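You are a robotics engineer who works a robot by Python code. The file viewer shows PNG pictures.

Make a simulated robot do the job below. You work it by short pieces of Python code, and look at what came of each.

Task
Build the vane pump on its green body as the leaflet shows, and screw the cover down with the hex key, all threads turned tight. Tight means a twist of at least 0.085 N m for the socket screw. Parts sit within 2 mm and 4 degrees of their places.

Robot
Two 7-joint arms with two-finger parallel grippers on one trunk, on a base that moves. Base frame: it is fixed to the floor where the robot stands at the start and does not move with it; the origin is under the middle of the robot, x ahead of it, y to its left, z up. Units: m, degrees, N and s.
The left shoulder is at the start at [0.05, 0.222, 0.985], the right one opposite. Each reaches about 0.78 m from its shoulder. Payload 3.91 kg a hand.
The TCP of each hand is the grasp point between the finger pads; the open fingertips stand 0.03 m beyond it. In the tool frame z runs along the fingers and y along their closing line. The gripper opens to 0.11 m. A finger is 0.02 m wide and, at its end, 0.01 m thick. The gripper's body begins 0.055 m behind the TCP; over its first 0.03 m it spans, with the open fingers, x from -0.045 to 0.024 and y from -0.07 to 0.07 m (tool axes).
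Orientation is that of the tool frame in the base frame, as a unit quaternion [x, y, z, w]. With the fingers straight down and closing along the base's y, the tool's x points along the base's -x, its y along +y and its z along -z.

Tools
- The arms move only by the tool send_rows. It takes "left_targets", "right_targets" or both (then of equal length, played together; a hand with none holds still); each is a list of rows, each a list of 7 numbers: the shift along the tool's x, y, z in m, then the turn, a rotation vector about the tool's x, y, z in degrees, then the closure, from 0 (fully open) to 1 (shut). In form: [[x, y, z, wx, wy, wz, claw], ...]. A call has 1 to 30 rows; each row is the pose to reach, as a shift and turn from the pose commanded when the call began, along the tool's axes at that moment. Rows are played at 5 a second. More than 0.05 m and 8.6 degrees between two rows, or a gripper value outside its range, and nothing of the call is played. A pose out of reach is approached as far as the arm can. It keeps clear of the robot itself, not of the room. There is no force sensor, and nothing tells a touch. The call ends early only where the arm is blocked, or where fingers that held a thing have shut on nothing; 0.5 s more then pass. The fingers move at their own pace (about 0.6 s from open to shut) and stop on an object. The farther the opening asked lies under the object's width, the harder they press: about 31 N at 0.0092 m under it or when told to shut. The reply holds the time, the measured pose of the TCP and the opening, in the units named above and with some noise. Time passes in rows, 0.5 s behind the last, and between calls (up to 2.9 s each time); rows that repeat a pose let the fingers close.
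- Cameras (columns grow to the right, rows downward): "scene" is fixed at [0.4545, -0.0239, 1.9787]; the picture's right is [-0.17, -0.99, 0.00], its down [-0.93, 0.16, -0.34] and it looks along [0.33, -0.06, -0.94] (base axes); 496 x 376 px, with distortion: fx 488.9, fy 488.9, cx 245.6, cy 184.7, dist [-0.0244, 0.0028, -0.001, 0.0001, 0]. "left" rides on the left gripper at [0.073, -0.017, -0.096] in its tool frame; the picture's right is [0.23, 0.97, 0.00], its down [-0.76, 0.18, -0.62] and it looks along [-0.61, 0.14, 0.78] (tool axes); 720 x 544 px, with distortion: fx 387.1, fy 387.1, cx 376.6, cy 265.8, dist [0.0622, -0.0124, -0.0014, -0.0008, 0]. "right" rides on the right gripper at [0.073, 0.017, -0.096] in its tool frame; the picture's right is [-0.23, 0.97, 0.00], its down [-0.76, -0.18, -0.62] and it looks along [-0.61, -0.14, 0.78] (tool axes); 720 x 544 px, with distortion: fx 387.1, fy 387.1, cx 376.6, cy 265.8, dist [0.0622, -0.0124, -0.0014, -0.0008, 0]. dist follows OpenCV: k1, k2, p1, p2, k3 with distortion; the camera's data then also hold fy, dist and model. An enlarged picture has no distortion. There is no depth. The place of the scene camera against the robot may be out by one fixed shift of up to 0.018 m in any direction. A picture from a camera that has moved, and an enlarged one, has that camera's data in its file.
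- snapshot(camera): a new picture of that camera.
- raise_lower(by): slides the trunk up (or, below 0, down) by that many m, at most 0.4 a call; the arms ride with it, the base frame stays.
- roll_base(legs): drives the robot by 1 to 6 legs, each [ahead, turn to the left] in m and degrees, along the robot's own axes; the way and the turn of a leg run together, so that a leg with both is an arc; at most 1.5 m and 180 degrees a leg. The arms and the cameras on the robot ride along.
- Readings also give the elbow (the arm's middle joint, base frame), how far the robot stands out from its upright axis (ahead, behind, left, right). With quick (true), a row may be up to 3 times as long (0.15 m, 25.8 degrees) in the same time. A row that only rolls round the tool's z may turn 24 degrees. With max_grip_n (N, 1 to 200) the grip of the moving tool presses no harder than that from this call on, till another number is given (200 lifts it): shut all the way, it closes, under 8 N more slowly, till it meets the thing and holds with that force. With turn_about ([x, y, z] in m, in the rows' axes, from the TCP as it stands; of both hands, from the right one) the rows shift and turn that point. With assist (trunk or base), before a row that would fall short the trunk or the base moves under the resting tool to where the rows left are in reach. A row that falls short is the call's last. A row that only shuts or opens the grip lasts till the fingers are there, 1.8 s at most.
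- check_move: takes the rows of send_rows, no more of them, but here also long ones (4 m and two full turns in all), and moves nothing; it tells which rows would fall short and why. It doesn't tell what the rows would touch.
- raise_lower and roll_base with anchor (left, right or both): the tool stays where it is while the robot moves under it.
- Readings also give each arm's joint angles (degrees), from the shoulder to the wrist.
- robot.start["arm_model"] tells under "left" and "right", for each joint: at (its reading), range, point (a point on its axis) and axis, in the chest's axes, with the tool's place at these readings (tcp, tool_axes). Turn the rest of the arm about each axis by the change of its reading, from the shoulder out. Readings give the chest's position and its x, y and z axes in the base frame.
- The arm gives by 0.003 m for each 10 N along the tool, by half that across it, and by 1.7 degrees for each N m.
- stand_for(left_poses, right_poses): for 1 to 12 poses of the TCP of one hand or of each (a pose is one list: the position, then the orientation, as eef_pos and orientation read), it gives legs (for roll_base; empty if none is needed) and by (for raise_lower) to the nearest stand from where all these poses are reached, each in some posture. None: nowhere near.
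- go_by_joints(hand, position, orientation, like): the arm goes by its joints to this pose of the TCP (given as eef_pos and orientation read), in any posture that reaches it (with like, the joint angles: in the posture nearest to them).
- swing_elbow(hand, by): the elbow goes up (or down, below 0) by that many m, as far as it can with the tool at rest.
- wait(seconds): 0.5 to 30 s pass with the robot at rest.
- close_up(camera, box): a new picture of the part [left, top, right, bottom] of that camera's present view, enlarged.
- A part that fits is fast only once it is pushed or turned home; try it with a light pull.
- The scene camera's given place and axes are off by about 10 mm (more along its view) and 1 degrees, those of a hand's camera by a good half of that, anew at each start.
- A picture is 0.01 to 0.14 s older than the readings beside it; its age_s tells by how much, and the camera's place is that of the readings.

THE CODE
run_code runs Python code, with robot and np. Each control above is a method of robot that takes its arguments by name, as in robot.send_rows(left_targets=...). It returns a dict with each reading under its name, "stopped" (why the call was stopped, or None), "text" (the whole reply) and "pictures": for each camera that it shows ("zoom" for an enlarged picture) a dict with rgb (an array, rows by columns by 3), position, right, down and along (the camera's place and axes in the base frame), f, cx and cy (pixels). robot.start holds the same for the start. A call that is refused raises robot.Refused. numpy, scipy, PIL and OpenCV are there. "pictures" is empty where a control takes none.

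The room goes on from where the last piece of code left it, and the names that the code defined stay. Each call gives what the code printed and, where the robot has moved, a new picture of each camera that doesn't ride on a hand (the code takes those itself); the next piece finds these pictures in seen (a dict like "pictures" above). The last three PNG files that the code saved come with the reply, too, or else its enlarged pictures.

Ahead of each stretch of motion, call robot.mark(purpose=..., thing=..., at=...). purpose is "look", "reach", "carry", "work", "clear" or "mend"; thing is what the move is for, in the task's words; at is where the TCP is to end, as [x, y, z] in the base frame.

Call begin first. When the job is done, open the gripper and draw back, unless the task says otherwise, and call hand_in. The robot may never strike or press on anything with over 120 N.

Request:
begin()

```text
The code runs in /workdir/runs/start0.
time: 0.0
left_eef_pos: [0.4959, 0.0622, 1.0441]
left_orientation: [0.0, 1.0, 0.0, 0.0]
left_gripper_width: 0.11
left_joint angles: [114.2, 10.1, -79.7, 56.9, -76.7, 114.5, -128.1]
left_elbow: [0.3206, 0.2522, 1.1087]
right_eef_pos: [0.3707, -0.2809, 1.08]
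right_orientation: [0.001, 1.0, 0.001, 0.0]
right_gripper_width: 0.1099
right_joint angles: [-15.8, 136.9, 41.5, 92.8, -43.5, 101.3, -148.2]
right_elbow: [0.1255, -0.4191, 1.1991]
trunk travel left (down, up): [-0.227, 0.255]
robot x, y, heading: [0.0022, 0.0003, 0.1]
stands out: [0.543, 0.293, 0.324, 0.491]
chest position: [-0.0004, 0.0003, 0.985]
chest axes: [[1.0, 0.0, 0.0], [0.0, 1.0, 0.0], [0.0, 0.0, 1.0]]
at 0 s; pictures: scene
```

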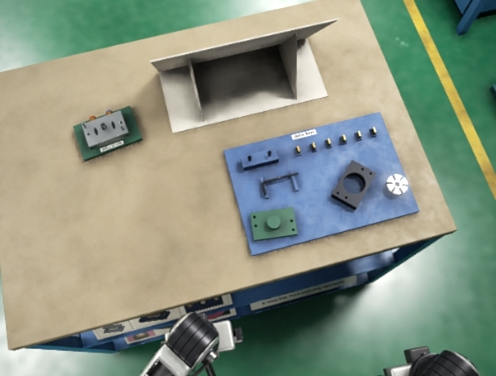

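```python
from PIL import Image
import json
print(robot.start.keys())
for k,v in robot.start.items():
    if k not in('pictures','text'): print(k,v)
def save(p,name):
    Image.fromarray(p['rgb']).save(name)
p=robot.start['pictures']['scene']
print({k:v for k,v in p.items() if k!='rgb'})
r=robot.close_up(camera='scene',box=[215,100,425,260]); save(r['pictures']['zoom'],'a.png'); print(r['pictures']['zoom']['rgb'].shape, r['text'])
r=robot.close_up(camera='scene',box=[80,270,250,350]); save(r['pictures']['zoom'],'b.png')
r=robot.close_up(camera='scene',box=[60,95,160,170]); save(r['pictures']['zoom'],'c.png')
```

```text
dict_keys(['stopped', 'text', 'time', 'left_eef_pos', 'left_orientation', 'left_gripper_width', 'left_joint angles', 'left_elbow', 'right_eef_pos', 'right_orientation', 'right_gripper_width', 'right_joint angles', 'right_elbow', 'trunk travel left (down, up)', 'robot x, y, heading', 'stands out', 'chest position', 'chest axes', 'pictures', 'arm_model'])
stopped None
time 0.0
left_eef_pos [0.4959, 0.0622, 1.0441]
left_orientation [0.0, 1.0, 0.0, 0.0]
left_gripper_width 0.11
left_joint angles [114.2, 10.1, -79.7, 56.9, -76.7, 114.5, -128.1]
left_elbow [0.3206, 0.2522, 1.1087]
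right_eef_pos [0.3707, -0.2809, 1.08]
right_orientation [0.001, 1.0, 0.001, 0.0]
right_gripper_width 0.1099
right_joint angles [-15.8, 136.9, 41.5, 92.8, -43.5, 101.3, -148.2]
right_elbow [0.1255, -0.4191, 1.1991]
trunk travel left (down, up) [-0.227, 0.255]
robot x, y, heading [0.0022, 0.0003, 0.1]
stands out [0.543, 0.293, 0.324, 0.491]
chest position [-0.0004, 0.0003, 0.985]
chest axes [[1.0, 0.0, 0.0], [0.0, 1.0, 0.0], [0.0, 0.0, 1.0]]
arm_model {'left': {'at': [114.17, 10.11, -79.7, 56.92, -76.74, 114.49, -128.13], 'range': [[-66.0, 170.0], [-23.0, 147.0], [-147.0, 147.0], [2.0, 144.0], [-164.0, 164.0], [-115.0, 115.0], [-172.0, 172.0]], 'point': [[0.05, 0.1578, 0.0], [0.05, 0.2222, 0.0], [0.1302, 0.2379, 0.036], [0.319, 0.2551, 0.1246], [0.3848, 0.2027, 0.1672], [0.4947, 0.0625, 0.2486], [0.4948, 0.0625, 0.1936]], 'axis': [[0.0, -1.0, 0.0], [-0.4094, 0.0, 0.9123], [-0.8982, -0.1756, -0.4031], [0.4315, -0.176, -0.8848], [-0.561, 0.7157, -0.4159], [0.7866, 0.6174, 0.0015], [-0.0021, 0.0002, 1.0]], 'slides': [False, False, False, False, False, False, False], 'tcp': [0.4951, 0.0625, 0.0586], 'tool_axes': [[-1.0, 0.0, -0.0021], [0.0, 1.0, -0.0002], [0.0021, -0.0002, -1.0]]}, 'right': {'at': [-15.83, 136.85, 41.46, 92.77, -43.45, 101.35, -148.23], 'range': [[-66.0, 170.0], [-23.0, 147.0], [-147.0, 147.0], [2.0, 144.0], [-164.0, 164.0], [-115.0, 115.0], [-172.0, 172.0]], 'point': [[0.05, -0.1578, 0.0], [0.05, -0.2222, 0.0], [0.0678, -0.2833, 0.0627], [0.1261, -0.4161, 0.2135], [0.2077, -0.3818, 0.2459], [0.3711, -0.2808, 0.2845], [0.3711, -0.2808, 0.2295]], 'axis': [[0.0, -1.0, 0.0], [-0.9621, 0.0, 0.2727], [0.199, -0.6839, 0.7019], [-0.4972, 0.5468, 0.6737], [0.8339, 0.5156, 0.1971], [-0.5257, 0.8506, -0.0008], [0.0007, -0.0005, -1.0]], 'slides': [False, False, False, False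, False, False, False], 'tcp': [0.3712, -0.2809, 0.0945], 'tool_axes': [[-1.0, 0.0009, -0.0007], [0.0009, 1.0, -0.0005], [0.0007, -0.0005, -1.0]]}}
{'position': array([ 0.4545, -0.0239,  1.9787]), 'right': array([-0.1675, -0.9859,  0.    ]), 'down': array([-0.9276,  0.1576, -0.3388]), 'along': array([ 0.334 , -0.0568, -0.9409]), 'f': 488.9, 'cx': 245.6, 'cy': 184.7, 'fy': 488.9, 'dist': array([-0.0244,  0.0028, -0.001 ,  0.0001,  0.    ]), 'model': 'radial', 'age_s': 0.034}
(375, 496, 3) 2.34 times; it has an f, cx and cy of its own
at 0 s; pictures: a.png, b.png, c.png
```

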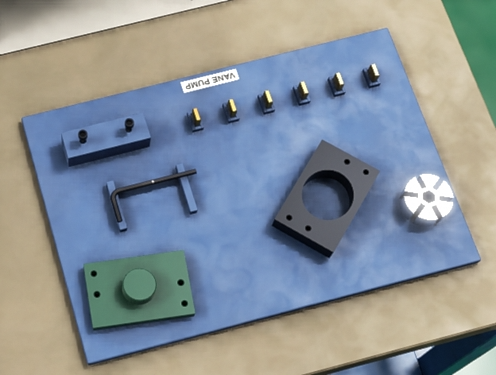

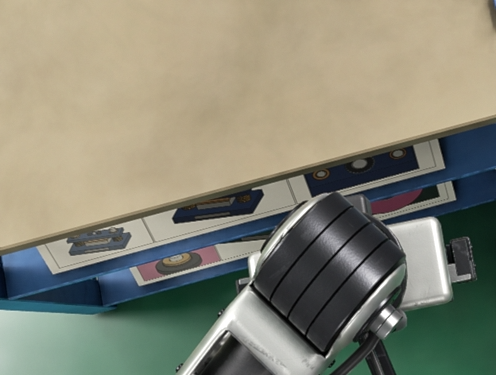

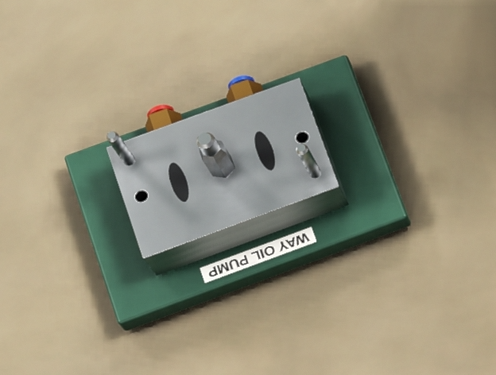

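```python
r=robot.close_up(camera='scene',box=[140,5,350,145]); save(r['pictures']['zoom'],'a.png')
r=robot.snapshot(camera='left'); save(r['pictures']['left'],'b.png'); pl0=r['pictures']['left']
r=robot.snapshot(camera='right'); save(r['pictures']['right'],'c.png'); pr0=r['pictures']['right']
print({k:v for k,v in pl0.items() if k!='rgb'})
print({k:v for k,v in pr0.items() if k!='rgb'})
print(r['text'])
```

```text
{'position': array([0.4216, 0.0464, 1.1393]), 'right': array([-2.272e-01,  9.739e-01,  4.000e-04]), 'down': array([0.7603, 0.1771, 0.625 ]), 'along': array([ 0.6086,  0.1423, -0.7806]), 'f': 387.1, 'cx': 376.6, 'cy': 265.8, 'fy': 387.1, 'dist': array([ 0.0622, -0.0124, -0.0014, -0.0008,  0.    ]), 'model': 'radial', 'age_s': 0.024}
{'position': array([ 0.2981, -0.2651,  1.1754]), 'right': array([ 2.278e-01,  9.737e-01, -1.000e-04]), 'down': array([ 0.7611, -0.178 ,  0.6237]), 'along': array([ 0.6073, -0.1421, -0.7817]), 'f': 387.1, 'cx': 376.6, 'cy': 265.8, 'fy': 387.1, 'dist': array([ 0.0622, -0.0124, -0.0014, -0.0008,  0.    ]), 'model': 'radial', 'age_s': 0.021}
taken
at 0 s; pictures: a.png, b.png, c.png
```

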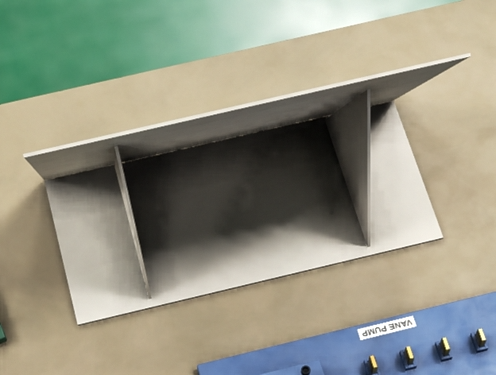

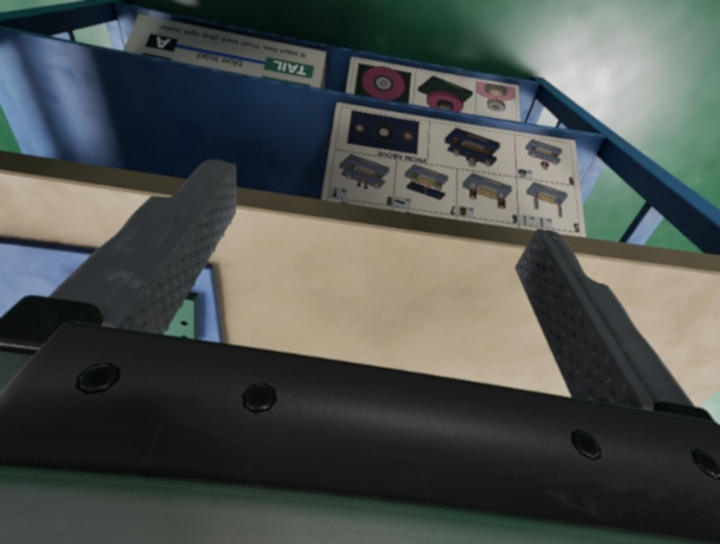

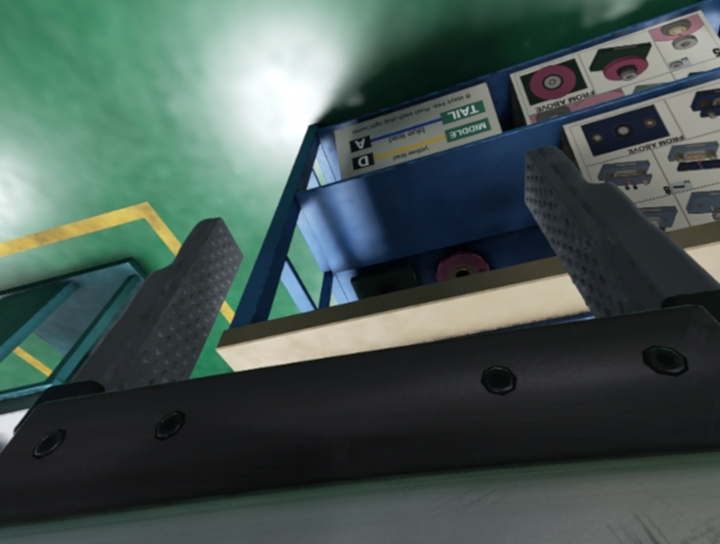

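```python
import cv2
from scipy.spatial.transform import Rotation as Rot
np.set_printoptions(precision=4,suppress=True,linewidth=150)
def Kmat(p): return np.array([[p['f'],0,p['cx']],[0,p.get('fy',p['f']),p['cy']],[0,0,1.]])
def distc(p):
    d=p.get('dist',None)
    return np.zeros(5) if d is None else np.array(d,float)
def Rc(p): return np.array([p['right'],p['down'],p['along']]).T
def ray(p,uv):
    n=cv2.undistortPoints(np.array([[uv]],float),Kmat(p),distc(p))[0,0]
    d=Rc(p)@np.array([n[0],n[1],1.]); return np.array(p['position'],float),d/np.linalg.norm(d)
def onz(p,uv,z):
    o,d=ray(p,uv); return o+d*(z-o[2])/d[2]
def proj(p,X):
    X=np.atleast_2d(np.array(X,float)); c=(X-p['position'])@Rc(p)
    uv,_=cv2.projectPoints(c,np.zeros(3),np.zeros(3),Kmat(p),distc(p)); return uv[:,0,:]
def tri(obs):
    A=np.zeros((3,3));b=np.zeros(3);rs=[]
    for p,uv in obs:
        o,d=ray(p,uv);M=np.eye(3)-np.outer(d,d);A+=M;b+=M@o;rs.append((o,M))
    X=np.linalg.solve(A,b);return X,[np.linalg.norm(M@(X-o)) for o,M in rs]
ps=robot.start['pictures']['scene']
print(tri([(ps,(456.5,230.5)),(pr0,(217,347))]))
print(tri([(ps,(251,255)),(pl0,(216,265))]))
for z in (0.8,):
  for n,uv in dict(c_nr=(456.5,230.5),c_nl=(8,349),c_fr=(359,0),fl=(0,72),mat1=(251,255),mat2=(419,211),mat3=(380,112),mat4=(224,150),body=(105,128),ring=(354,184),rotor=(397,184),cover=(274,223),key=(280,178),st1=(173,132),st2=(328,96),st3=(160,73),st4=(308,40)).items(): print(n,onz(ps,uv,z))
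```

```text
(array([ 0.662 , -0.5793,  0.8223]), [np.float64(0.002366742540284621), np.float64(0.002366742540284697)])
(array([ 0.6886, -0.0647,  0.8358]), [np.float64(0.012118572266023848), np.float64(0.01211857226602401)])
c_nr [ 0.6652 -0.5924  0.8   ]
c_nl [0.5675 0.5122 0.8   ]
c_fr [ 1.3926 -0.526   0.8   ]
fl [1.3207 0.5302 0.8   ]
mat1 [ 0.6911 -0.0775  0.8   ]
mat2 [ 0.73   -0.5142  0.8   ]
mat3 [ 1.0184 -0.4896  0.8   ]
mat4 [ 0.978  -0.0553  0.8   ]
body [1.0951 0.2494 0.8   ]
ring [ 0.8281 -0.3697  0.8   ]
rotor [ 0.8095 -0.4789  0.8   ]
cover [ 0.761  -0.1479  0.8   ]
key [ 0.8761 -0.1855  0.8   ]
st1 [1.0526 0.0709 0.8   ]
st2 [ 1.09   -0.3613  0.8   ]
st3 [1.2403 0.0854 0.8   ]
st4 [ 1.2785 -0.3459  0.8   ]
at 0 s; pictures: none, as the robot has not moved
```

```python
def Rdown(yaw=0,tilt=0):
    # tool down; yaw about base z; tilt: fingers lean forward (along heading yaw)
    R0=Rot.from_quat([0,1,0,0])
    return Rot.from_euler('z',yaw,degrees=True)*Rot.from_euler('y',-tilt,degrees=True)*R0
def pose(p,R): return [float(x) for x in list(p)+list(R.as_quat())]
for name,p in dict(body=[1.07,0.24,0.88],vane=[0.94,-0.35,0.85],ring=[0.82,-0.36,0.85]).items():
  for tilt in (0,20,40):
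    for h in ('left','right'):
        try:
            r=robot.stand_for(**{h+'_poses':[pose(p,Rdown(0,tilt))]})
            print(name,tilt,h,r['text'])
        except robot.Refused as e: print(name,tilt,h,'ref',e)
print(r.keys())
```

```text
body 0 left legs: None
by: None
body 0 right legs: [[0.0, 45.0], [1.2728, 0.0], [0.0, -45.0]]
by: 0.0
body 20 left legs: [[0.0, -14.0], [0.3092, 0.0], [0.0, -46.0]]
by: 0.0
body 20 right legs: [[0.0, 47.5], [1.2209, 0.0], [0.0, -47.5]]
by: 0.0
body 40 left legs: [[0.0, -14.0], [0.3092, 0.0], [0.0, -16.0]]
by: 0.0
body 40 right legs: [[0.0, 50.2], [1.1715, 0.0], [0.0, -50.2]]
by: 0.0
vane 0 left legs: [[0.0, -36.9], [0.375, 0.0], [0.0, -23.1]]
by: 0.0
vane 0 right legs: [[0.0, -26.6], [0.3354, 0.0], [0.0, 56.6]]
by: 0.0
vane 20 left legs: [[0.0, -51.3], [0.4802, 0.0], [0.0, 21.3]]
by: 0.0
vane 20 right legs: [[0.0, -26.6], [0.3354, 0.0], [0.0, 41.6]]
by: 0.0
vane 40 left legs: [[0.0, -36.9], [0.375, 0.0], [0.0, 6.9]]
by: 0.0
vane 40 right legs: [[0.0, -14.0], [0.3092, 0.0], [0.0, 14.0]]
by: 0.0
ring 0 left legs: [[0.0, -51.3], [0.4802, 0.0], [0.0, 36.3]]
by: 0.0
ring 0 right legs: [[0.0, -26.6], [0.3354, 0.0], [0.0, 26.6]]
by: 0.0
ring 20 left legs: [[0.0, -51.3], [0.4802, 0.0], [0.0, 51.3]]
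by: 0.0
ring 20 right legs: [[0.0, -14.0], [0.3092, 0.0], [0.0, 14.0]]
by: 0.0
ring 40 left legs: [[0.0, -45.0], [0.4243, 0.0], [0.0, 45.0]]
by: 0.0
ring 40 right legs: [[0.225, 0.0]]
by: 0.0
dict_keys(['stopped', 'text', 'legs', 'by', 'pictures'])
at 0 s; pictures: scene
```

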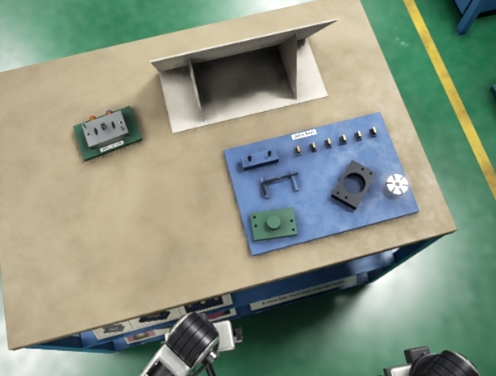

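```python
def zoom(cam,c,w,name=None,up=1):
    W,H=(496,376) if cam=='scene' else (720,544)
    h=w*H/W
    box=[c[0]-w/2,c[1]-h/2,c[0]+w/2,c[1]+h/2]
    dx=max(0,-box[0])-max(0,box[2]-W); dy=max(0,-box[1])-max(0,box[3]-H)
    box=[int(round(box[0]+dx)),int(round(box[1]+dy)),int(round(box[2]+dx)),int(round(box[3]+dy))]
    r=robot.close_up(camera=cam,box=box); p=r['pictures']['zoom']
    p['rd']={k:v for k,v in r.items() if k not in('pictures','text')}
    if name:
        im=Image.fromarray(p['rgb'])
        if up!=1: im=im.resize((im.width*up,im.height*up),Image.BICUBIC)
        im.save(name)
    return p
zv1=zoom('scene',(314,147),60,'a.png',2)
zv2=zoom('scene',(359,136),60,'b.png',2)
zrr=zoom('scene',(372,186),90,'c.png',2)
print({k:v for k,v in zv1.items() if k!='rgb'})
```

```text
{'position': array([ 0.4545, -0.0239,  1.9787]), 'right': array([-0.1675, -0.9859,  0.    ]), 'down': array([-0.9276,  0.1576, -0.3388]), 'along': array([ 0.334 , -0.0568, -0.9409]), 'f': 3981.8, 'cx': -309.8, 'cy': 494.5, 'age_s': 0.034, 'rd': {'stopped': None, '8.14 times; it has an f, cx and cy of its own': ''}}
at 0 s; pictures: a.png, b.png, c.png
```

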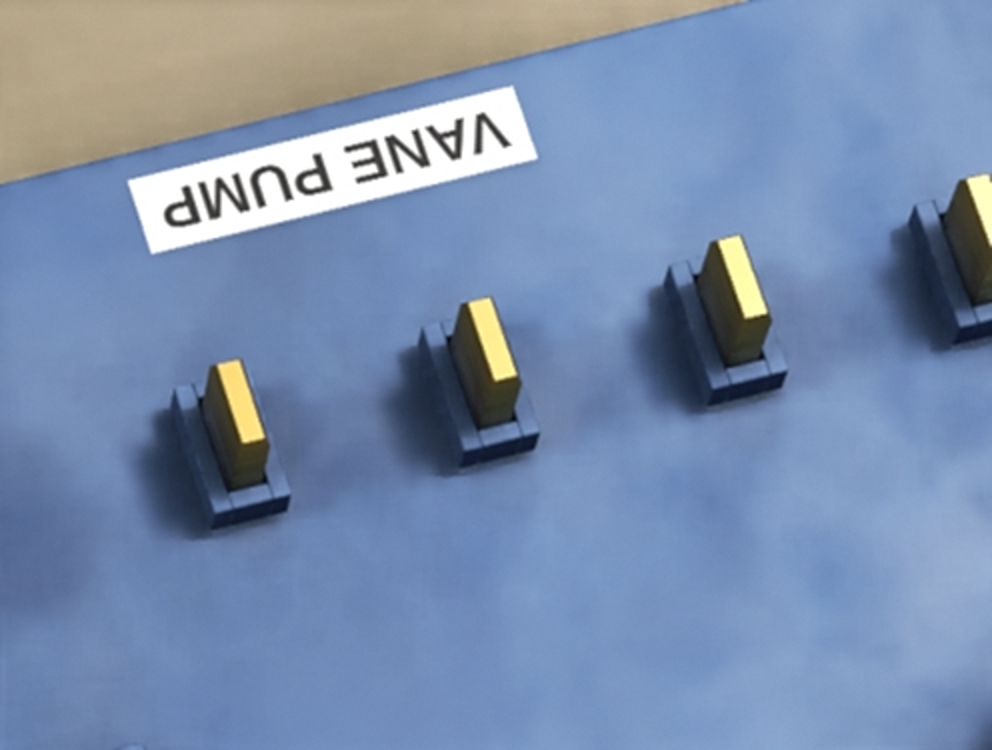

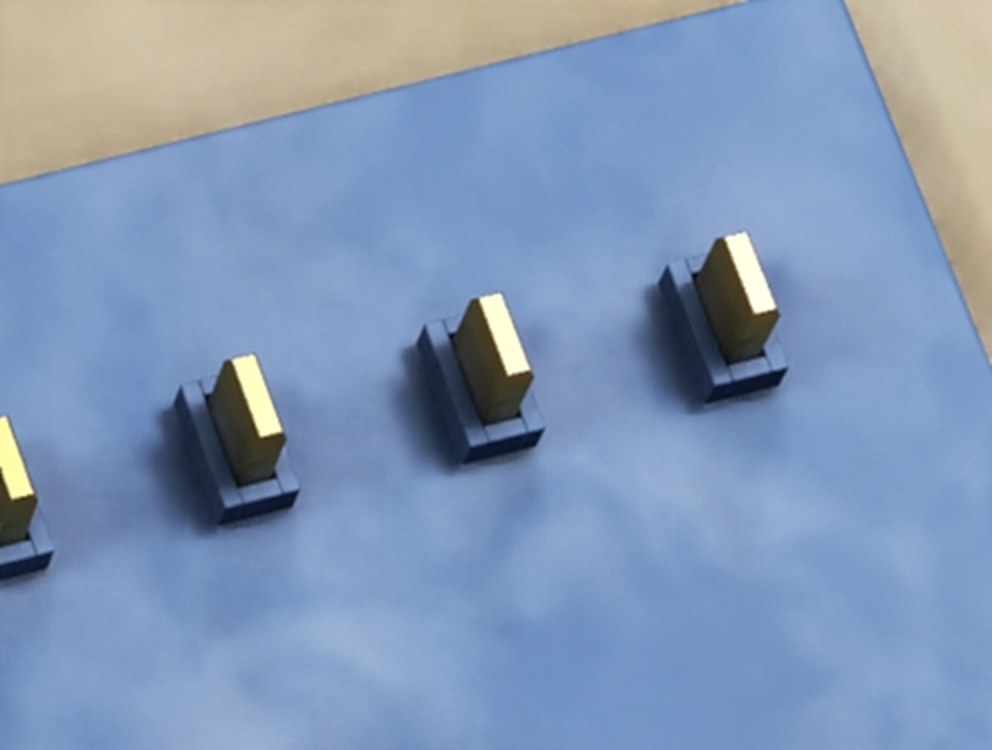

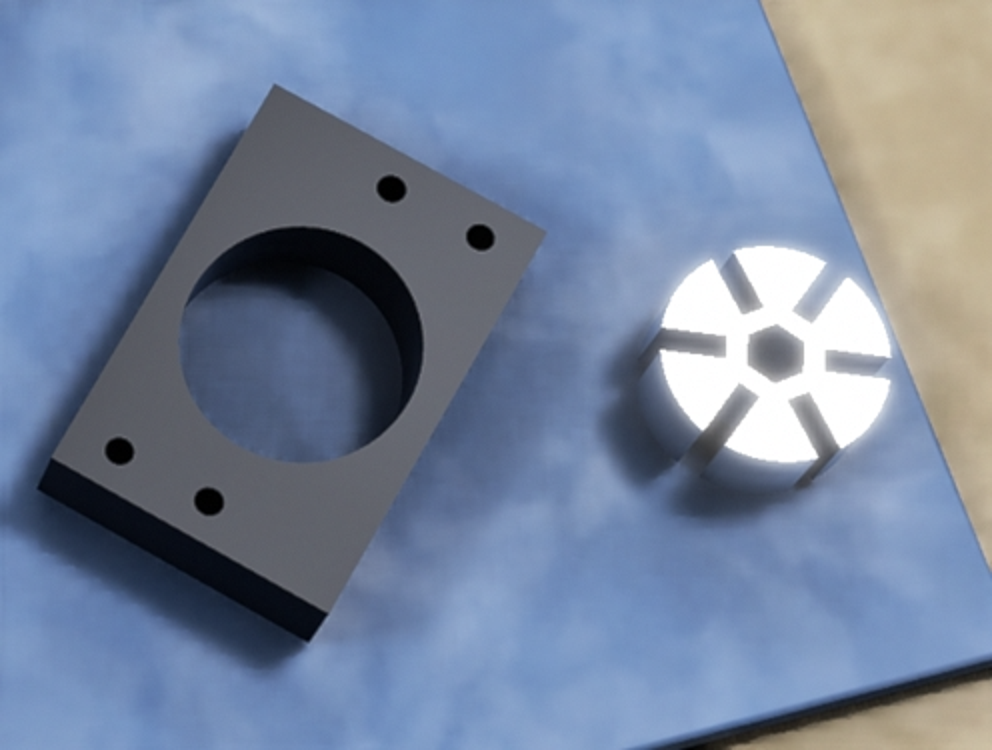

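```python
zk=zoom('scene',(272,174),80,'a.png',2)
zc=zoom('scene',(274,223),64,'b.png',2)
zb=zoom('scene',(108,133),82,'c.png',2)
```

```text
at 0 s; pictures: a.png, b.png, c.png
```

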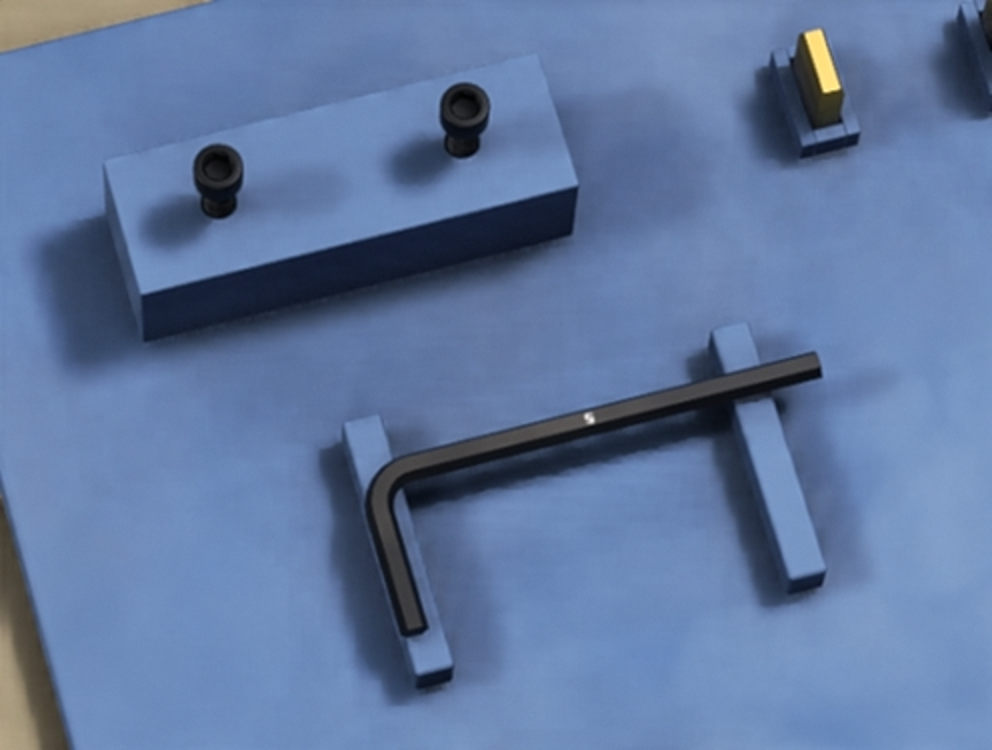

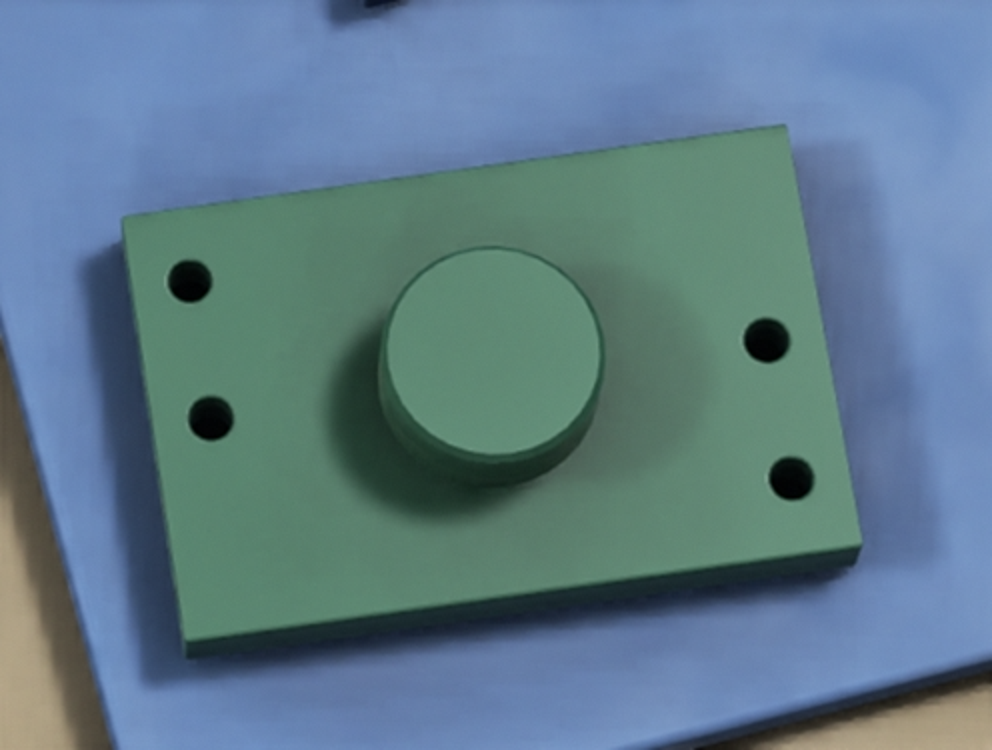

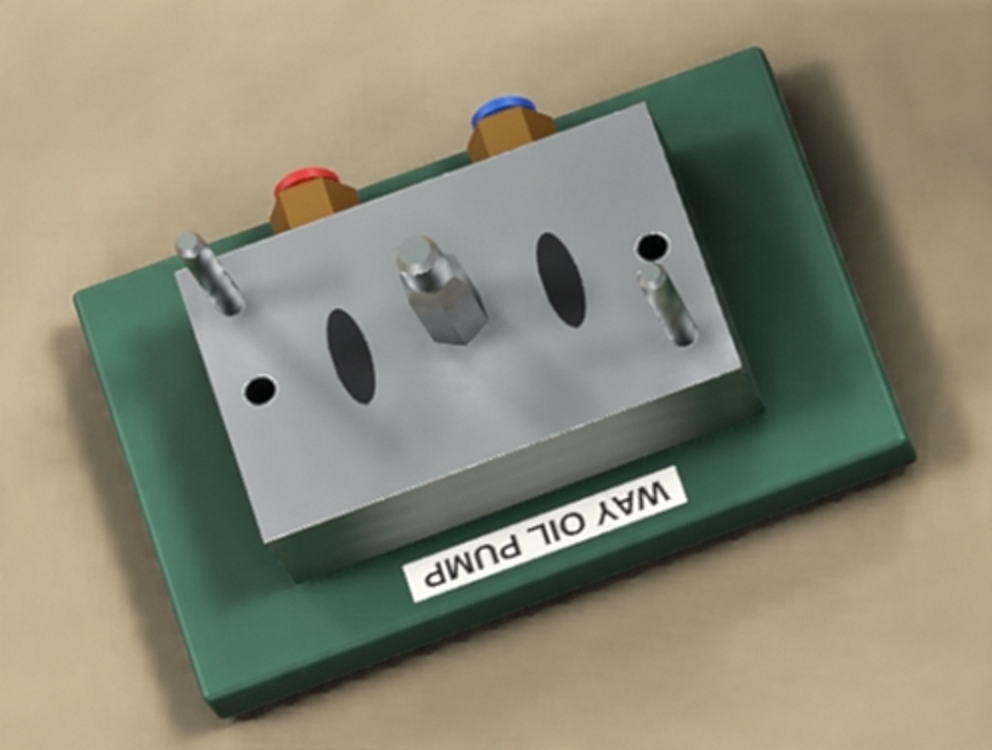

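```python
AM=robot.start['arm_model']
def fk(hand,q,full=False):
    m=AM[hand]; R=np.eye(3); t=np.zeros(3); pts=[];axs=[]
    for i in range(7):
        a=np.array(m['axis'][i]);a=a/np.linalg.norm(a);p=np.array(m['point'][i])
        pts.append(R@p+t);axs.append(R@a)
        Ri=Rot.from_rotvec(a*np.radians(q[i]-m['at'][i])).as_matrix()
        t=t+R@(p-Ri@p);R=R@Ri
    P=R@np.array(m['tcp'])+t; RR=R@np.array(m['tool_axes']).T
    return (P,RR,np.array(pts),np.array(axs)) if full else (P,RR)
for h in ('left','right'):
    P,RR,pts,axs=fk(h,[0]*7,True);print(h,P,'\n',RR,'\n',pts,'\n',axs)
# bench frame
print('shelf corner',tri([(pl0,(337,101)),(pr0,(563,125))]))
print('shelf2 corner',tri([(pl0,(351,57)),(pr0,(510,73))]))
print('shelf3 corner',tri([(pl0,(327,52)),(pr0,(487,83))]))
for x in (0.95,1.0,1.02,1.04,1.06,1.08):
    r=robot.stand_for(left_poses=[pose([x,0.24,0.9],Rdown(0,0))]);print(x,r['legs'],r['by'])
for x in (1.0,1.02,1.04,1.06,1.08,1.1,1.12,1.14):
    r=robot.stand_for(left_poses=[pose([x,-0.2,0.95],Rdown(0,0))]);print(x,r['legs'],r['by'])
```

```text
left [ 0.0501  0.2223 -0.7756] 
 [[-1.     -0.0001  0.    ]
 [-0.0001  1.      0.    ]
 [-0.      0.     -1.    ]] 
 [[ 0.05    0.1578  0.    ]
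 [ 0.05    0.2222  0.    ]
 [ 0.05    0.2222 -0.0893]
 [ 0.07    0.2222 -0.2976]
 [ 0.05    0.2223 -0.3897]
 [ 0.05    0.2223 -0.5856]
 [ 0.05    0.2223 -0.6406]] 
 [[ 0.     -1.      0.    ]
 [ 1.      0.     -0.    ]
 [ 0.     -0.0001  1.    ]
 [-0.     -1.     -0.0001]
 [ 0.0001 -0.      1.    ]
 [ 0.     -1.     -0.    ]
 [-0.     -0.      1.    ]]
right [ 0.0501 -0.2223 -0.7757] 
 [[-1.     -0.0001  0.0001]
 [-0.0001  1.     -0.0001]
 [-0.0001 -0.0001 -1.    ]] 
 [[ 0.05   -0.1578  0.    ]
 [ 0.05   -0.2222  0.    ]
 [ 0.05   -0.2222 -0.0893]
 [ 0.07   -0.2222 -0.2976]
 [ 0.05   -0.2222 -0.3897]
 [ 0.0501 -0.2222 -0.5857]
 [ 0.0501 -0.2223 -0.6407]] 
 [[ 0.     -1.      0.    ]
 [-1.      0.     -0.0001]
 [ 0.0001 -0.     -1.    ]
 [ 0.0001 -1.      0.    ]
 [ 0.0001 -0.0001 -1.    ]
 [ 0.0001 -1.      0.0001]
 [ 0.0001 -0.0001 -1.    ]]
shelf corner (array([0.6387, 0.0256, 0.4087]), [np.float64(0.0014490110980471787), np.float64(0.0014490110980470948)])
shelf2 corner (array([ 0.6458,  0.0329, -0.0128]), [np.float64(0.004840442813997499), np.float64(0.004840442813997445)])
shelf3 corner (array([ 0.6507, -0.0304, -0.0047]), [np.float64(0.0016690124879620827), np.float64(0.00166901248796186)])
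0.95 [[0.0, -14.0], [0.3092, 0.0], [0.0, -16.0]] 0.1
1.0 [[0.0, -14.0], [0.3092, 0.0], [0.0, -46.0]] 0.1
1.02 None None
1.04 None None
1.06 None None
1.08 None None
1.0 [[0.0, -36.9], [0.375, 0.0], [0.0, -23.1]] 0.1
1.02 [[0.0, -36.9], [0.375, 0.0], [0.0, -23.1]] 0.1
1.04 [[0.0, -36.9], [0.375, 0.0], [0.0, -23.1]] 0.1
1.06 [[0.0, -42.7], [1.3269, 0.0], [0.0, 42.7]] 0.1
1.08 [[0.0, -42.7], [1.3269, 0.0], [0.0, 42.7]] 0.1
1.1 [[0.0, -40.6], [1.3829, 0.0], [0.0, 40.6]] 0.1
1.12 [[0.0, -40.6], [1.3829, 0.0], [0.0, 40.6]] 0.1
1.14 [[0.0, -40.6], [1.3829, 0.0], [0.0, 40.6]] 0.1
at 0 s; pictures: scene
```

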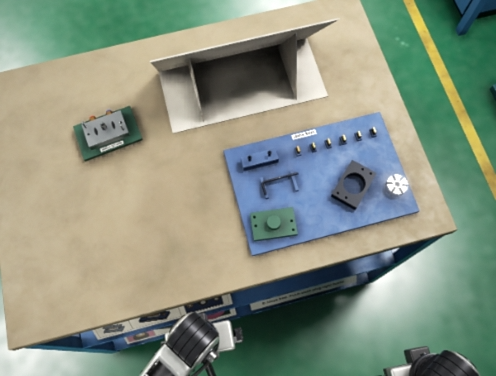

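```python
zs=zoom('scene',(245,75),210,'a.png',2)
ZT=0.822
P=lambda uv,z:onz(zs,uv,z)
bl=P((44,180),ZT);br=P((394,101),ZT);print('bottom',bl,br,np.linalg.norm(bl-br))
print('plate near',P((78,324),ZT),P((443,238),ZT))
for z in (1.0,1.05,1.1,1.12,1.15):
    a=P((24,155),z);b=P((470,54),z);print(z,a,b,np.linalg.norm(a-b))
pp=[];
for i in range(12):
    r=robot.snapshot(camera='left');p=r['pictures']['left'];pp.append(np.r_[p['position'],p['along'],p['right']])
pp=np.array(pp);print(pp.mean(0),pp.std(0));print(r.keys())
h=lambda u,v:((u+.5)/2-.5,(v+.5)/2-.5)
print('ring',[onz(zrr,h(*uv),0.845) for uv in [(274,84),(546,232),(328,614),(51,459),(391,188),(481,237),(119,450),(208,501),(301,344),(776,353)]])
print('body',[onz(zb,h(*uv),0.86) for uv in [(175,272),(645,102),(741,367),(265,543),(259,390),(652,246),(232,304),(684,335)]])
print('cart',onz(pr0,(147,204),0),onz(pr0,(135,262),0.2),onz(pr0,(0,420),0.8))
```

```text
bottom [1.2164 0.0888 0.822 ] [ 1.255  -0.3354  0.822 ] 0.4260142722459421
plate near [1.0264 0.0715 0.822 ] [ 1.064  -0.3517  0.822 ]
1.0 [1.1311 0.088  1.    ] [ 1.1749 -0.3766  1.    ] 0.4666042956046879
1.05 [1.0965 0.0822 1.05  ] [ 1.1381 -0.3586  1.05  ] 0.44276633220401923
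1.1 [1.0619 0.0765 1.1   ] [ 1.1013 -0.3405  1.1   ] 0.4189283688033506
1.12 [1.0481 0.0742 1.12  ] [ 1.0866 -0.3333  1.12  ] 0.4093931834430831
1.15 [1.0274 0.0708 1.15  ] [ 1.0645 -0.3225  1.15  ] 0.395090405402682
[ 0.4216  0.0464  1.1393  0.6086  0.1423 -0.7806 -0.2272  0.9739  0.0004] [0. 0. 0. 0. 0. 0. 0. 0. 0.]
dict_keys(['stopped', 'text', 'taken', 'pictures'])
ring [array([ 0.8785, -0.3671,  0.845 ]), array([ 0.8328, -0.4191,  0.845 ]), array([ 0.753 , -0.3484,  0.845 ]), array([ 0.7986, -0.2962,  0.845 ]), array([ 0.8491, -0.3872,  0.845 ]), array([ 0.8341, -0.4043,  0.845 ]), array([ 0.7981, -0.3116,  0.845 ]), array([ 0.7831, -0.3284,  0.845 ]), array([ 0.8158, -0.3578,  0.845 ]), array([ 0.7958, -0.4626,  0.845 ])]
body [array([1.0831, 0.2946, 0.86  ]), array([1.1069, 0.1931, 0.86  ]), array([1.0407, 0.1783, 0.86  ]), array([1.0168, 0.2796, 0.86  ]), array([1.0524, 0.2787, 0.86  ]), array([1.0723, 0.1944, 0.86  ]), array([1.0735, 0.2831, 0.86  ]), array([1.0502, 0.1895, 0.86  ])]
cart [ 0.7752 -1.1735  0.    ] [ 0.8697 -1.1752  0.2   ] [ 0.7714 -1.0315  0.8   ]
at 0 s; pictures: a.png
```

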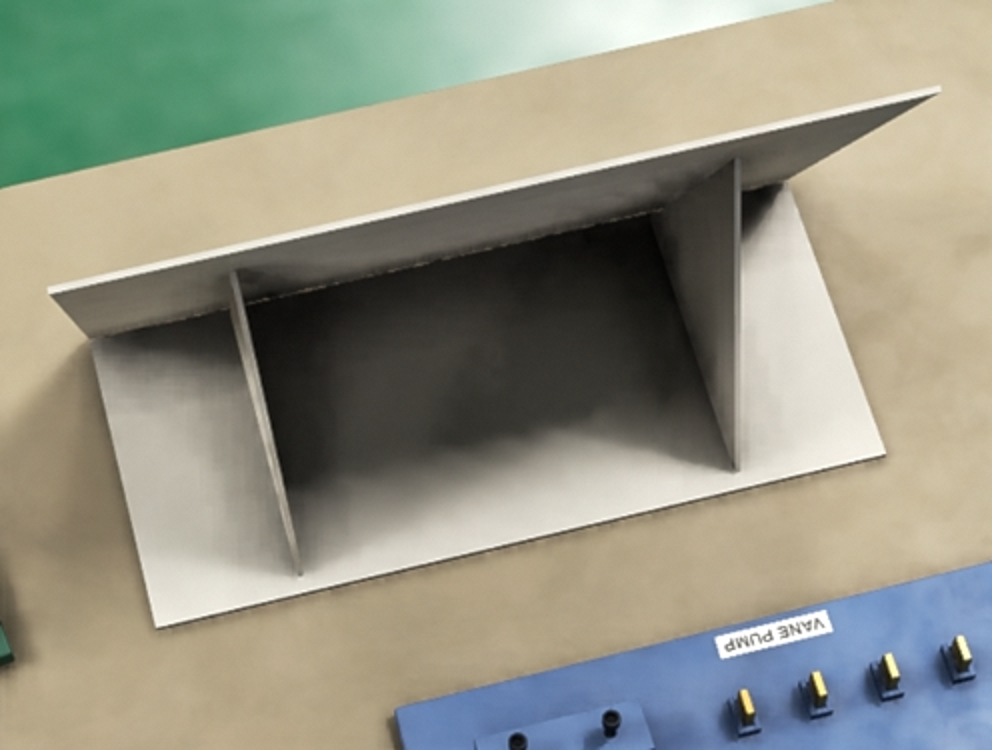

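```python
robot.mark(purpose='look',thing='leaflet',at=[1.17,-0.12,1.22])
r=robot.raise_lower(by=0.24);print(r['text'])
pl1=robot.snapshot(camera='left')['pictures']['left'];pr1=robot.snapshot(camera='right')['pictures']['right']
r=robot.roll_base(legs=[[0.22,0]]);print(r['text']);last=r
pl2=robot.snapshot(camera='left')['pictures']['left'];pr2=robot.snapshot(camera='right')['pictures']['right']
save(pl1,'a.png');save(pl2,'b.png');save(pr2,'c.png')
```

```text
time: 3.5
left_eef_pos: [0.496, 0.0625, 1.2831]
left_orientation: [0.0, 1.0, 0.0, 0.0]
left_gripper_width: 0.11
left_joint angles: [114.3, 10.2, -80.1, 57.1, -76.4, 114.3, -128.1]
left_elbow: [0.3213, 0.2548, 1.3505]
right_eef_pos: [0.3708, -0.2812, 1.3196]
right_orientation: [0.001, 1.0, 0.001, 0.0]
right_gripper_width: 0.1099
right_joint angles: [-15.7, 136.9, 41.2, 92.8, -43.3, 101.2, -148.3]
right_elbow: [0.1278, -0.4165, 1.4377]
trunk travel left (down, up): [-0.467, 0.015]
robot x, y, heading: [0.0022, 0.0003, 0.1]
stands out: [0.542, 0.293, 0.324, 0.49]
chest position: [-0.0007, -0.0007, 1.2253]
chest axes: [[1.0, 0.0, 0.0], [0.0, 1.0, 0.0], [0.0, 0.0, 1.0]]
time: 5.5
left_eef_pos: [0.7162, 0.065, 1.2829]
left_orientation: [-0.002, 1.0, 0.0, 0.001]
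left_gripper_width: 0.11
left_joint angles: [114.4, 10.1, -80.0, 57.0, -76.4, 114.3, -128.1]
left_elbow: [0.5354, 0.2569, 1.3526]
right_eef_pos: [0.5937, -0.2792, 1.3195]
right_orientation: [-0.002, 1.0, 0.0, 0.001]
right_gripper_width: 0.1099
right_joint angles: [-15.6, 137.0, 41.2, 92.8, -43.3, 101.3, -148.3]
right_elbow: [0.3483, -0.4177, 1.4391]
trunk travel left (down, up): [-0.467, 0.015]
robot x, y, heading: [0.2257, -0.0001, 0.1]
stands out: [0.543, 0.293, 0.324, 0.49]
chest position: [0.2211, -0.0003, 1.2254]
chest axes: [[1.0, 0.0036, -0.0007], [-0.0036, 1.0, 0.0], [0.0007, 0.0, 1.0]]
at 6 s; pictures: scene, a.png, b.png, c.png
```

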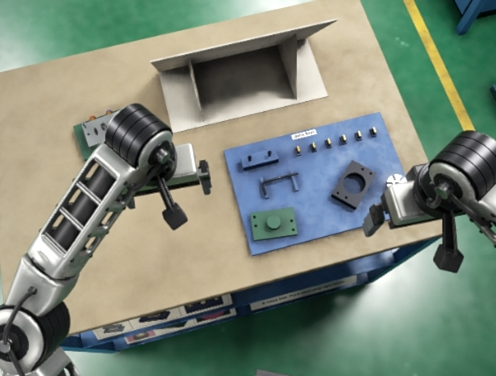

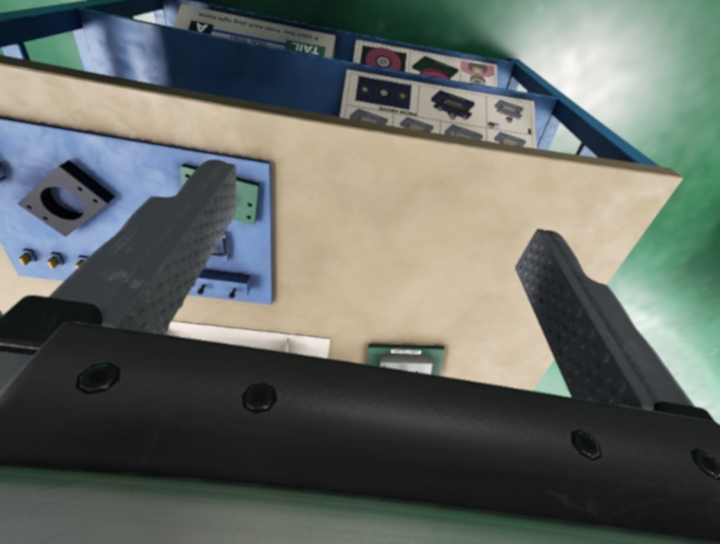

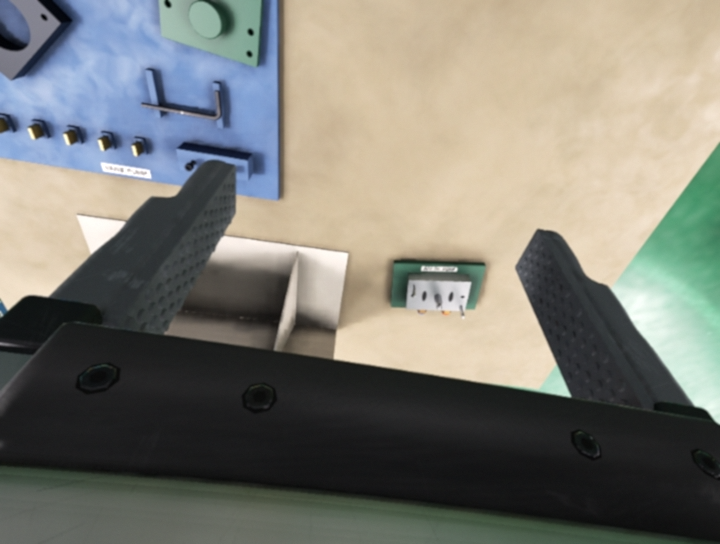

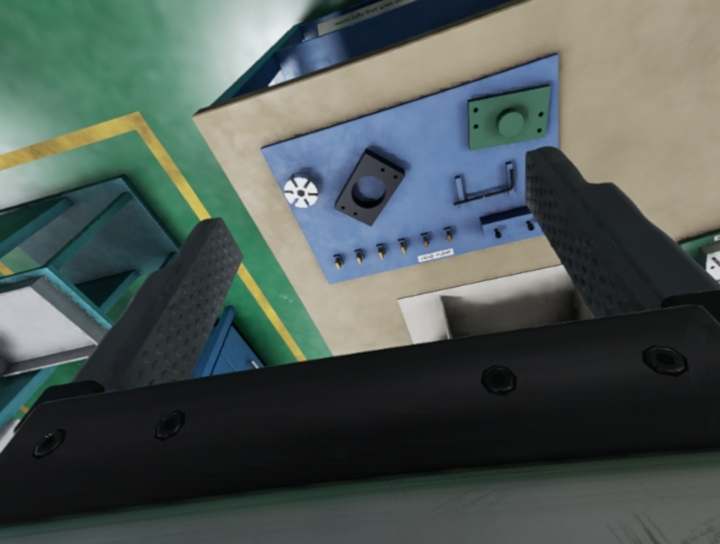

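```python
z=zoom('scene',(280,350),100,'a.png',2);zbase=z
print('mat1',tri([(pl0,(216,265)),(pl1,(271,164))]),tri([(pl1,(271,164)),(pr2,(559,54))]),tri([(ps,(251,255)),(pl0,(216,265)),(pl1,(271,164)),(pr2,(559,54))]))
print('mat4',tri([(pl1,(272,304)),(pl2,(278,200))]),tri([(ps,(224,150)),(pl1,(272,304)),(pl2,(278,200))]))
print('st1',tri([(pl1,(331,338)),(pl2,(349,252))]))
print('bodyc',tri([(pl1,(445,347)),(pl2,(486,264))]),tri([(pl1,(369,346)),(pl2,(393,262))]))
print('corner nr',tri([(pr0,(217,347)),(pr2,(193,116))]),tri([(pr2,(193,116)),(ps,(456.5,230.5))]))
print('corner nl',tri([(pl1,(683,177)),(ps,(8,349))]))
for zt in (0.80,0.82):
  print(zt,[onz(pl1,uv,zt) for uv in [(683,177),(340,124),(0,64),(271,164),(272,304),(369,346),(445,347)]])
  print(zt,[onz(pr2,uv,zt) for uv in [(193,116),(520,1),(559,54)]])
  print(zt,[onz(ps,uv,zt) for uv in [(8,349),(456.5,230.5),(251,255),(224,150),(142,139.5),(84.5,160)]])
for zz in (0.1,0.2,0.3,0.4,1.3,1.4): print(onz(ps,(257,370),zz))
```

```text
mat1 (array([ 0.689 , -0.0508,  0.8413]), [np.float64(0.0010898200114368437), np.float64(0.0010898200114368487)]) (array([ 0.6854, -0.0524,  0.8366]), [np.float64(0.0060149320921630434), np.float64(0.00601493209216294)]) (array([ 0.6838, -0.0583,  0.8433]), [np.float64(0.017291625954126786), np.float64(0.007757404202400411), np.float64(0.009980010617953656), np.float64(0.005839633401982671)])
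mat4 (array([ 0.9542, -0.0287,  0.8633]), [np.float64(0.0011947851473193556), np.float64(0.001194785147319339)]) (array([ 0.9587, -0.0379,  0.8543]), [np.float64(0.01655534368949598), np.float64(0.009931937428365732), np.float64(0.006731559826469038)])
st1 (array([1.0286, 0.0925, 0.8582]), [np.float64(0.0009540614686670969), np.float64(0.0009540614686671017)])
bodyc (array([0.9976, 0.3237, 0.862 ]), [np.float64(0.0009007524501441298), np.float64(0.0009007524501442773)]) (array([1.0283, 0.1698, 0.8638]), [np.float64(0.0023063967035427697), np.float64(0.0023063967035427528)])
corner nr (array([ 0.6428, -0.5607,  0.8411]), [np.float64(0.0006447230572326824), np.float64(0.0006447230572326282)]) (array([ 0.7287, -0.7684,  0.438 ]), [np.float64(0.0017365550837108925), np.float64(0.001736555083710804)])
corner nl (array([0.5506, 0.4501, 0.9402]), [np.float64(0.0038262926017306976), np.float64(0.0038262926017306777)])
0.8 [array([0.5873, 0.5809, 0.8   ]), array([0.6236, 0.0379, 0.8   ]), array([ 0.6565, -0.4035,  0.8   ]), array([ 0.7099, -0.0571,  0.8   ]), array([ 1.0192, -0.0365,  0.8   ]), array([1.1039, 0.1878, 0.8   ]), array([1.0671, 0.358 , 0.8   ])]
0.8 [array([ 0.6512, -0.5826,  0.8   ]), array([ 0.6154, -0.0954,  0.8   ]), array([ 0.6897, -0.0422,  0.8   ])]
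0.8 [array([0.5675, 0.5122, 0.8   ]), array([ 0.6652, -0.5924,  0.8   ]), array([ 0.6911, -0.0775,  0.8   ]), array([ 0.978 , -0.0553,  0.8   ]), array([1.0446, 0.1547, 0.8   ]), array([1.0111, 0.3091, 0.8   ])]
0.82 [array([0.5816, 0.5625, 0.82  ]), array([0.6166, 0.0382, 0.82  ]), array([ 0.6484, -0.388 ,  0.82  ]), array([ 0.7   , -0.0536,  0.82  ]), array([ 0.9986, -0.0337,  0.82  ]), array([1.0804, 0.1829, 0.82  ]), array([1.0448, 0.3473, 0.82  ])]
0.82 [array([ 0.647 , -0.5723,  0.82  ]), array([ 0.6123, -0.1009,  0.82  ]), array([ 0.6842, -0.0493,  0.82  ])]
0.82 [array([0.5656, 0.5031, 0.82  ]), array([ 0.6616, -0.5828,  0.82  ]), array([ 0.6871, -0.0766,  0.82  ]), array([ 0.9692, -0.0548,  0.82  ]), array([1.0346, 0.1516, 0.82  ]), array([1.0017, 0.3034, 0.82  ])]
[ 0.4139 -0.0588  0.1   ]
[ 0.416  -0.0569  0.2   ]
[ 0.4182 -0.0551  0.3   ]
[ 0.4204 -0.0532  0.4   ]
[ 0.4398 -0.0365  1.3   ]
[ 0.442  -0.0346  1.4   ]
at 6 s; pictures: a.png
```

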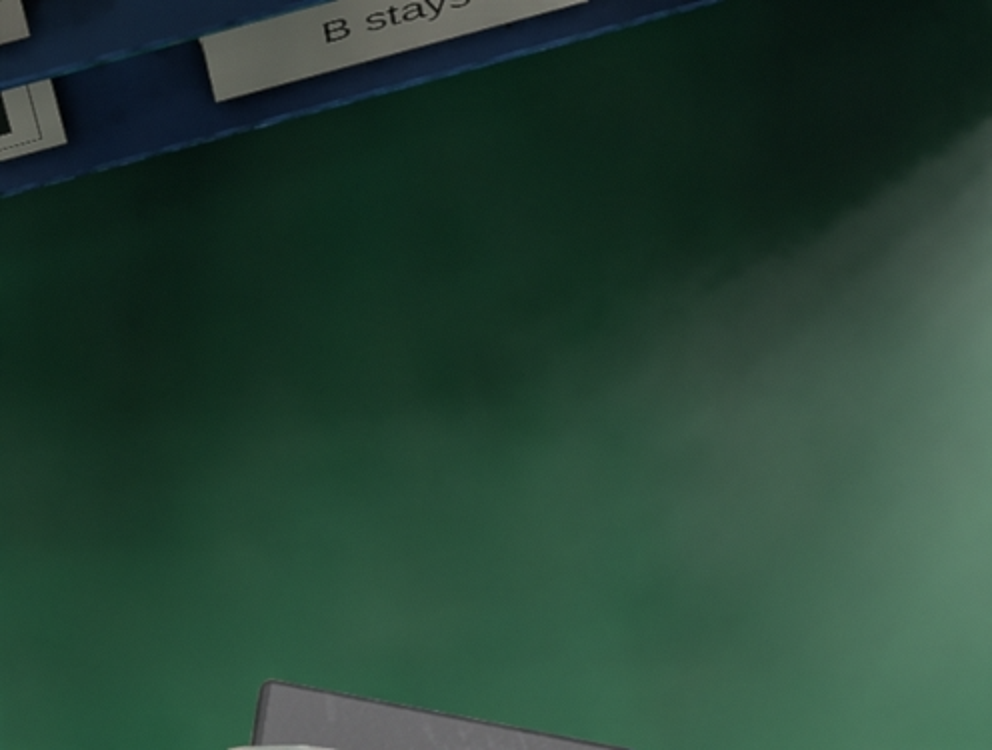

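```python
r=robot.roll_base(legs=[[0.0,-55]]);print(r['text']);last=r
z=zoom('scene',(248,300),300,'a.png',2);zbase=z
```

```text
time: 8.5
left_eef_pos: [0.5478, -0.3783, 1.2836]
left_orientation: [0.472, 0.882, -0.001, 0.001]
left_gripper_width: 0.11
left_joint angles: [114.3, 10.2, -80.0, 57.1, -76.4, 114.3, -128.1]
left_elbow: [0.6093, -0.1227, 1.3506]
right_eef_pos: [0.1934, -0.4648, 1.3192]
right_orientation: [0.473, 0.881, -0.001, 0.0]
right_gripper_width: 0.1099
right_joint angles: [-15.7, 137.0, 41.2, 92.8, -43.3, 101.2, -148.3]
right_elbow: [-0.0541, -0.3351, 1.4382]
trunk travel left (down, up): [-0.467, 0.015]
robot x, y, heading: [0.221, -0.0014, -56.6]
stands out: [0.542, 0.293, 0.324, 0.49]
chest position: [0.221, -0.0002, 1.2254]
chest axes: [[0.5543, -0.8323, -0.0001], [0.8323, 0.5543, -0.0004], [0.0004, 0.0001, 1.0]]
at 9 s; pictures: scene, a.png
```

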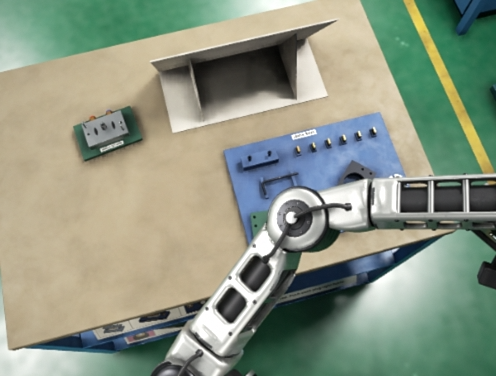

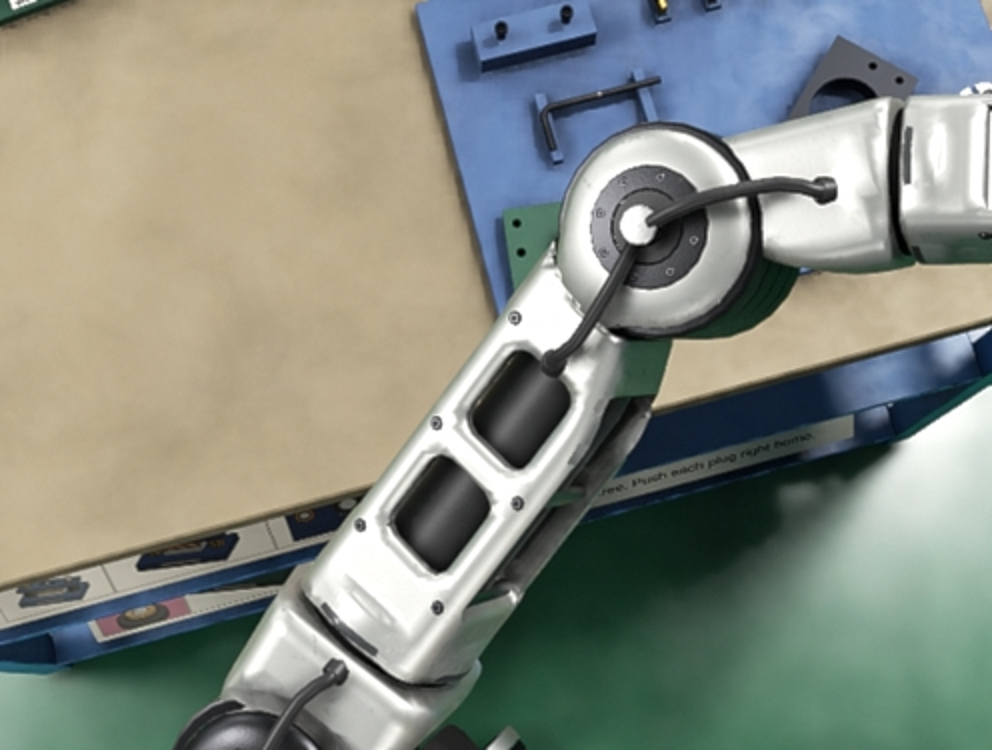

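```python
def basepose(r):
    c=r['chest position'];a=r['chest axes'][0];return np.array([c[0],c[1],np.degrees(np.arctan2(a[1],a[0]))])
def after(b,legs):
    x,y,h=b
    for a,t in legs:
        if abs(t)<1e-6: x+=a*np.cos(np.radians(h));y+=a*np.sin(np.radians(h))
        else:
            ch=a*np.sinc(t/360);x+=ch*np.cos(np.radians(h+t/2));y+=ch*np.sin(np.radians(h+t/2));h+=t
    return np.array([x,y,h])
b=basepose(last)
for x in (1.0,1.02,1.04,1.06,1.08,1.1,1.12,1.14,1.16):
    r=robot.stand_for(left_poses=[pose([x,0.25,0.92],Rdown(0,0))]);print(x,r['legs'] and after(b,r['legs']),r['by'])
for x in (1.04,1.06,1.08,1.1,1.12,1.14,1.16):
    r=robot.stand_for(left_poses=[pose([x,-0.0,0.92],Rdown(0,0))]);print(x,r['legs'] and after(b,r['legs']),r['by'])
r=robot.stand_for(left_poses=[pose([1.04,0.25,0.92],Rdown(0,0)),pose([0.93,-0.42,0.89],Rdown(0,0))]);print(r['legs'] and after(b,r['legs']),r['by'])
z=zoom('scene',(248,350),70,'a.png',2)
p=robot.snapshot(camera='left')['pictures']['left'];save(p,'b.png')
p=robot.snapshot(camera='right')['pictures']['right'];save(p,'c.png')
```

```text
1.0 [  0.2834   0.0414 -56.3369] -0.1
1.02 [  0.2834   0.0414 -56.3369] -0.1
1.04 [  0.2627   0.2078 -71.3369] -0.1
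1.06 [   0.8252    0.8519 -116.3369] -0.1
1.08 [   0.8252    0.8519 -116.3369] -0.1
1.1 [   0.8252    0.8519 -116.3369] -0.1
1.12 [   0.8252    0.8519 -116.3369] -0.1
1.14 [   0.8252    0.8519 -116.3369] -0.1
1.16 [   0.8252    0.8519 -116.3369] -0.1
1.04 [  0.3041  -0.125  -56.3369] -0.1
1.06 [  0.3041  -0.125  -56.3369] -0.1
1.08 None None
1.1 None None
1.12 None None
1.14 None None
1.16 None None
None None
at 9 s; pictures: scene, a.png, b.png, c.png
```

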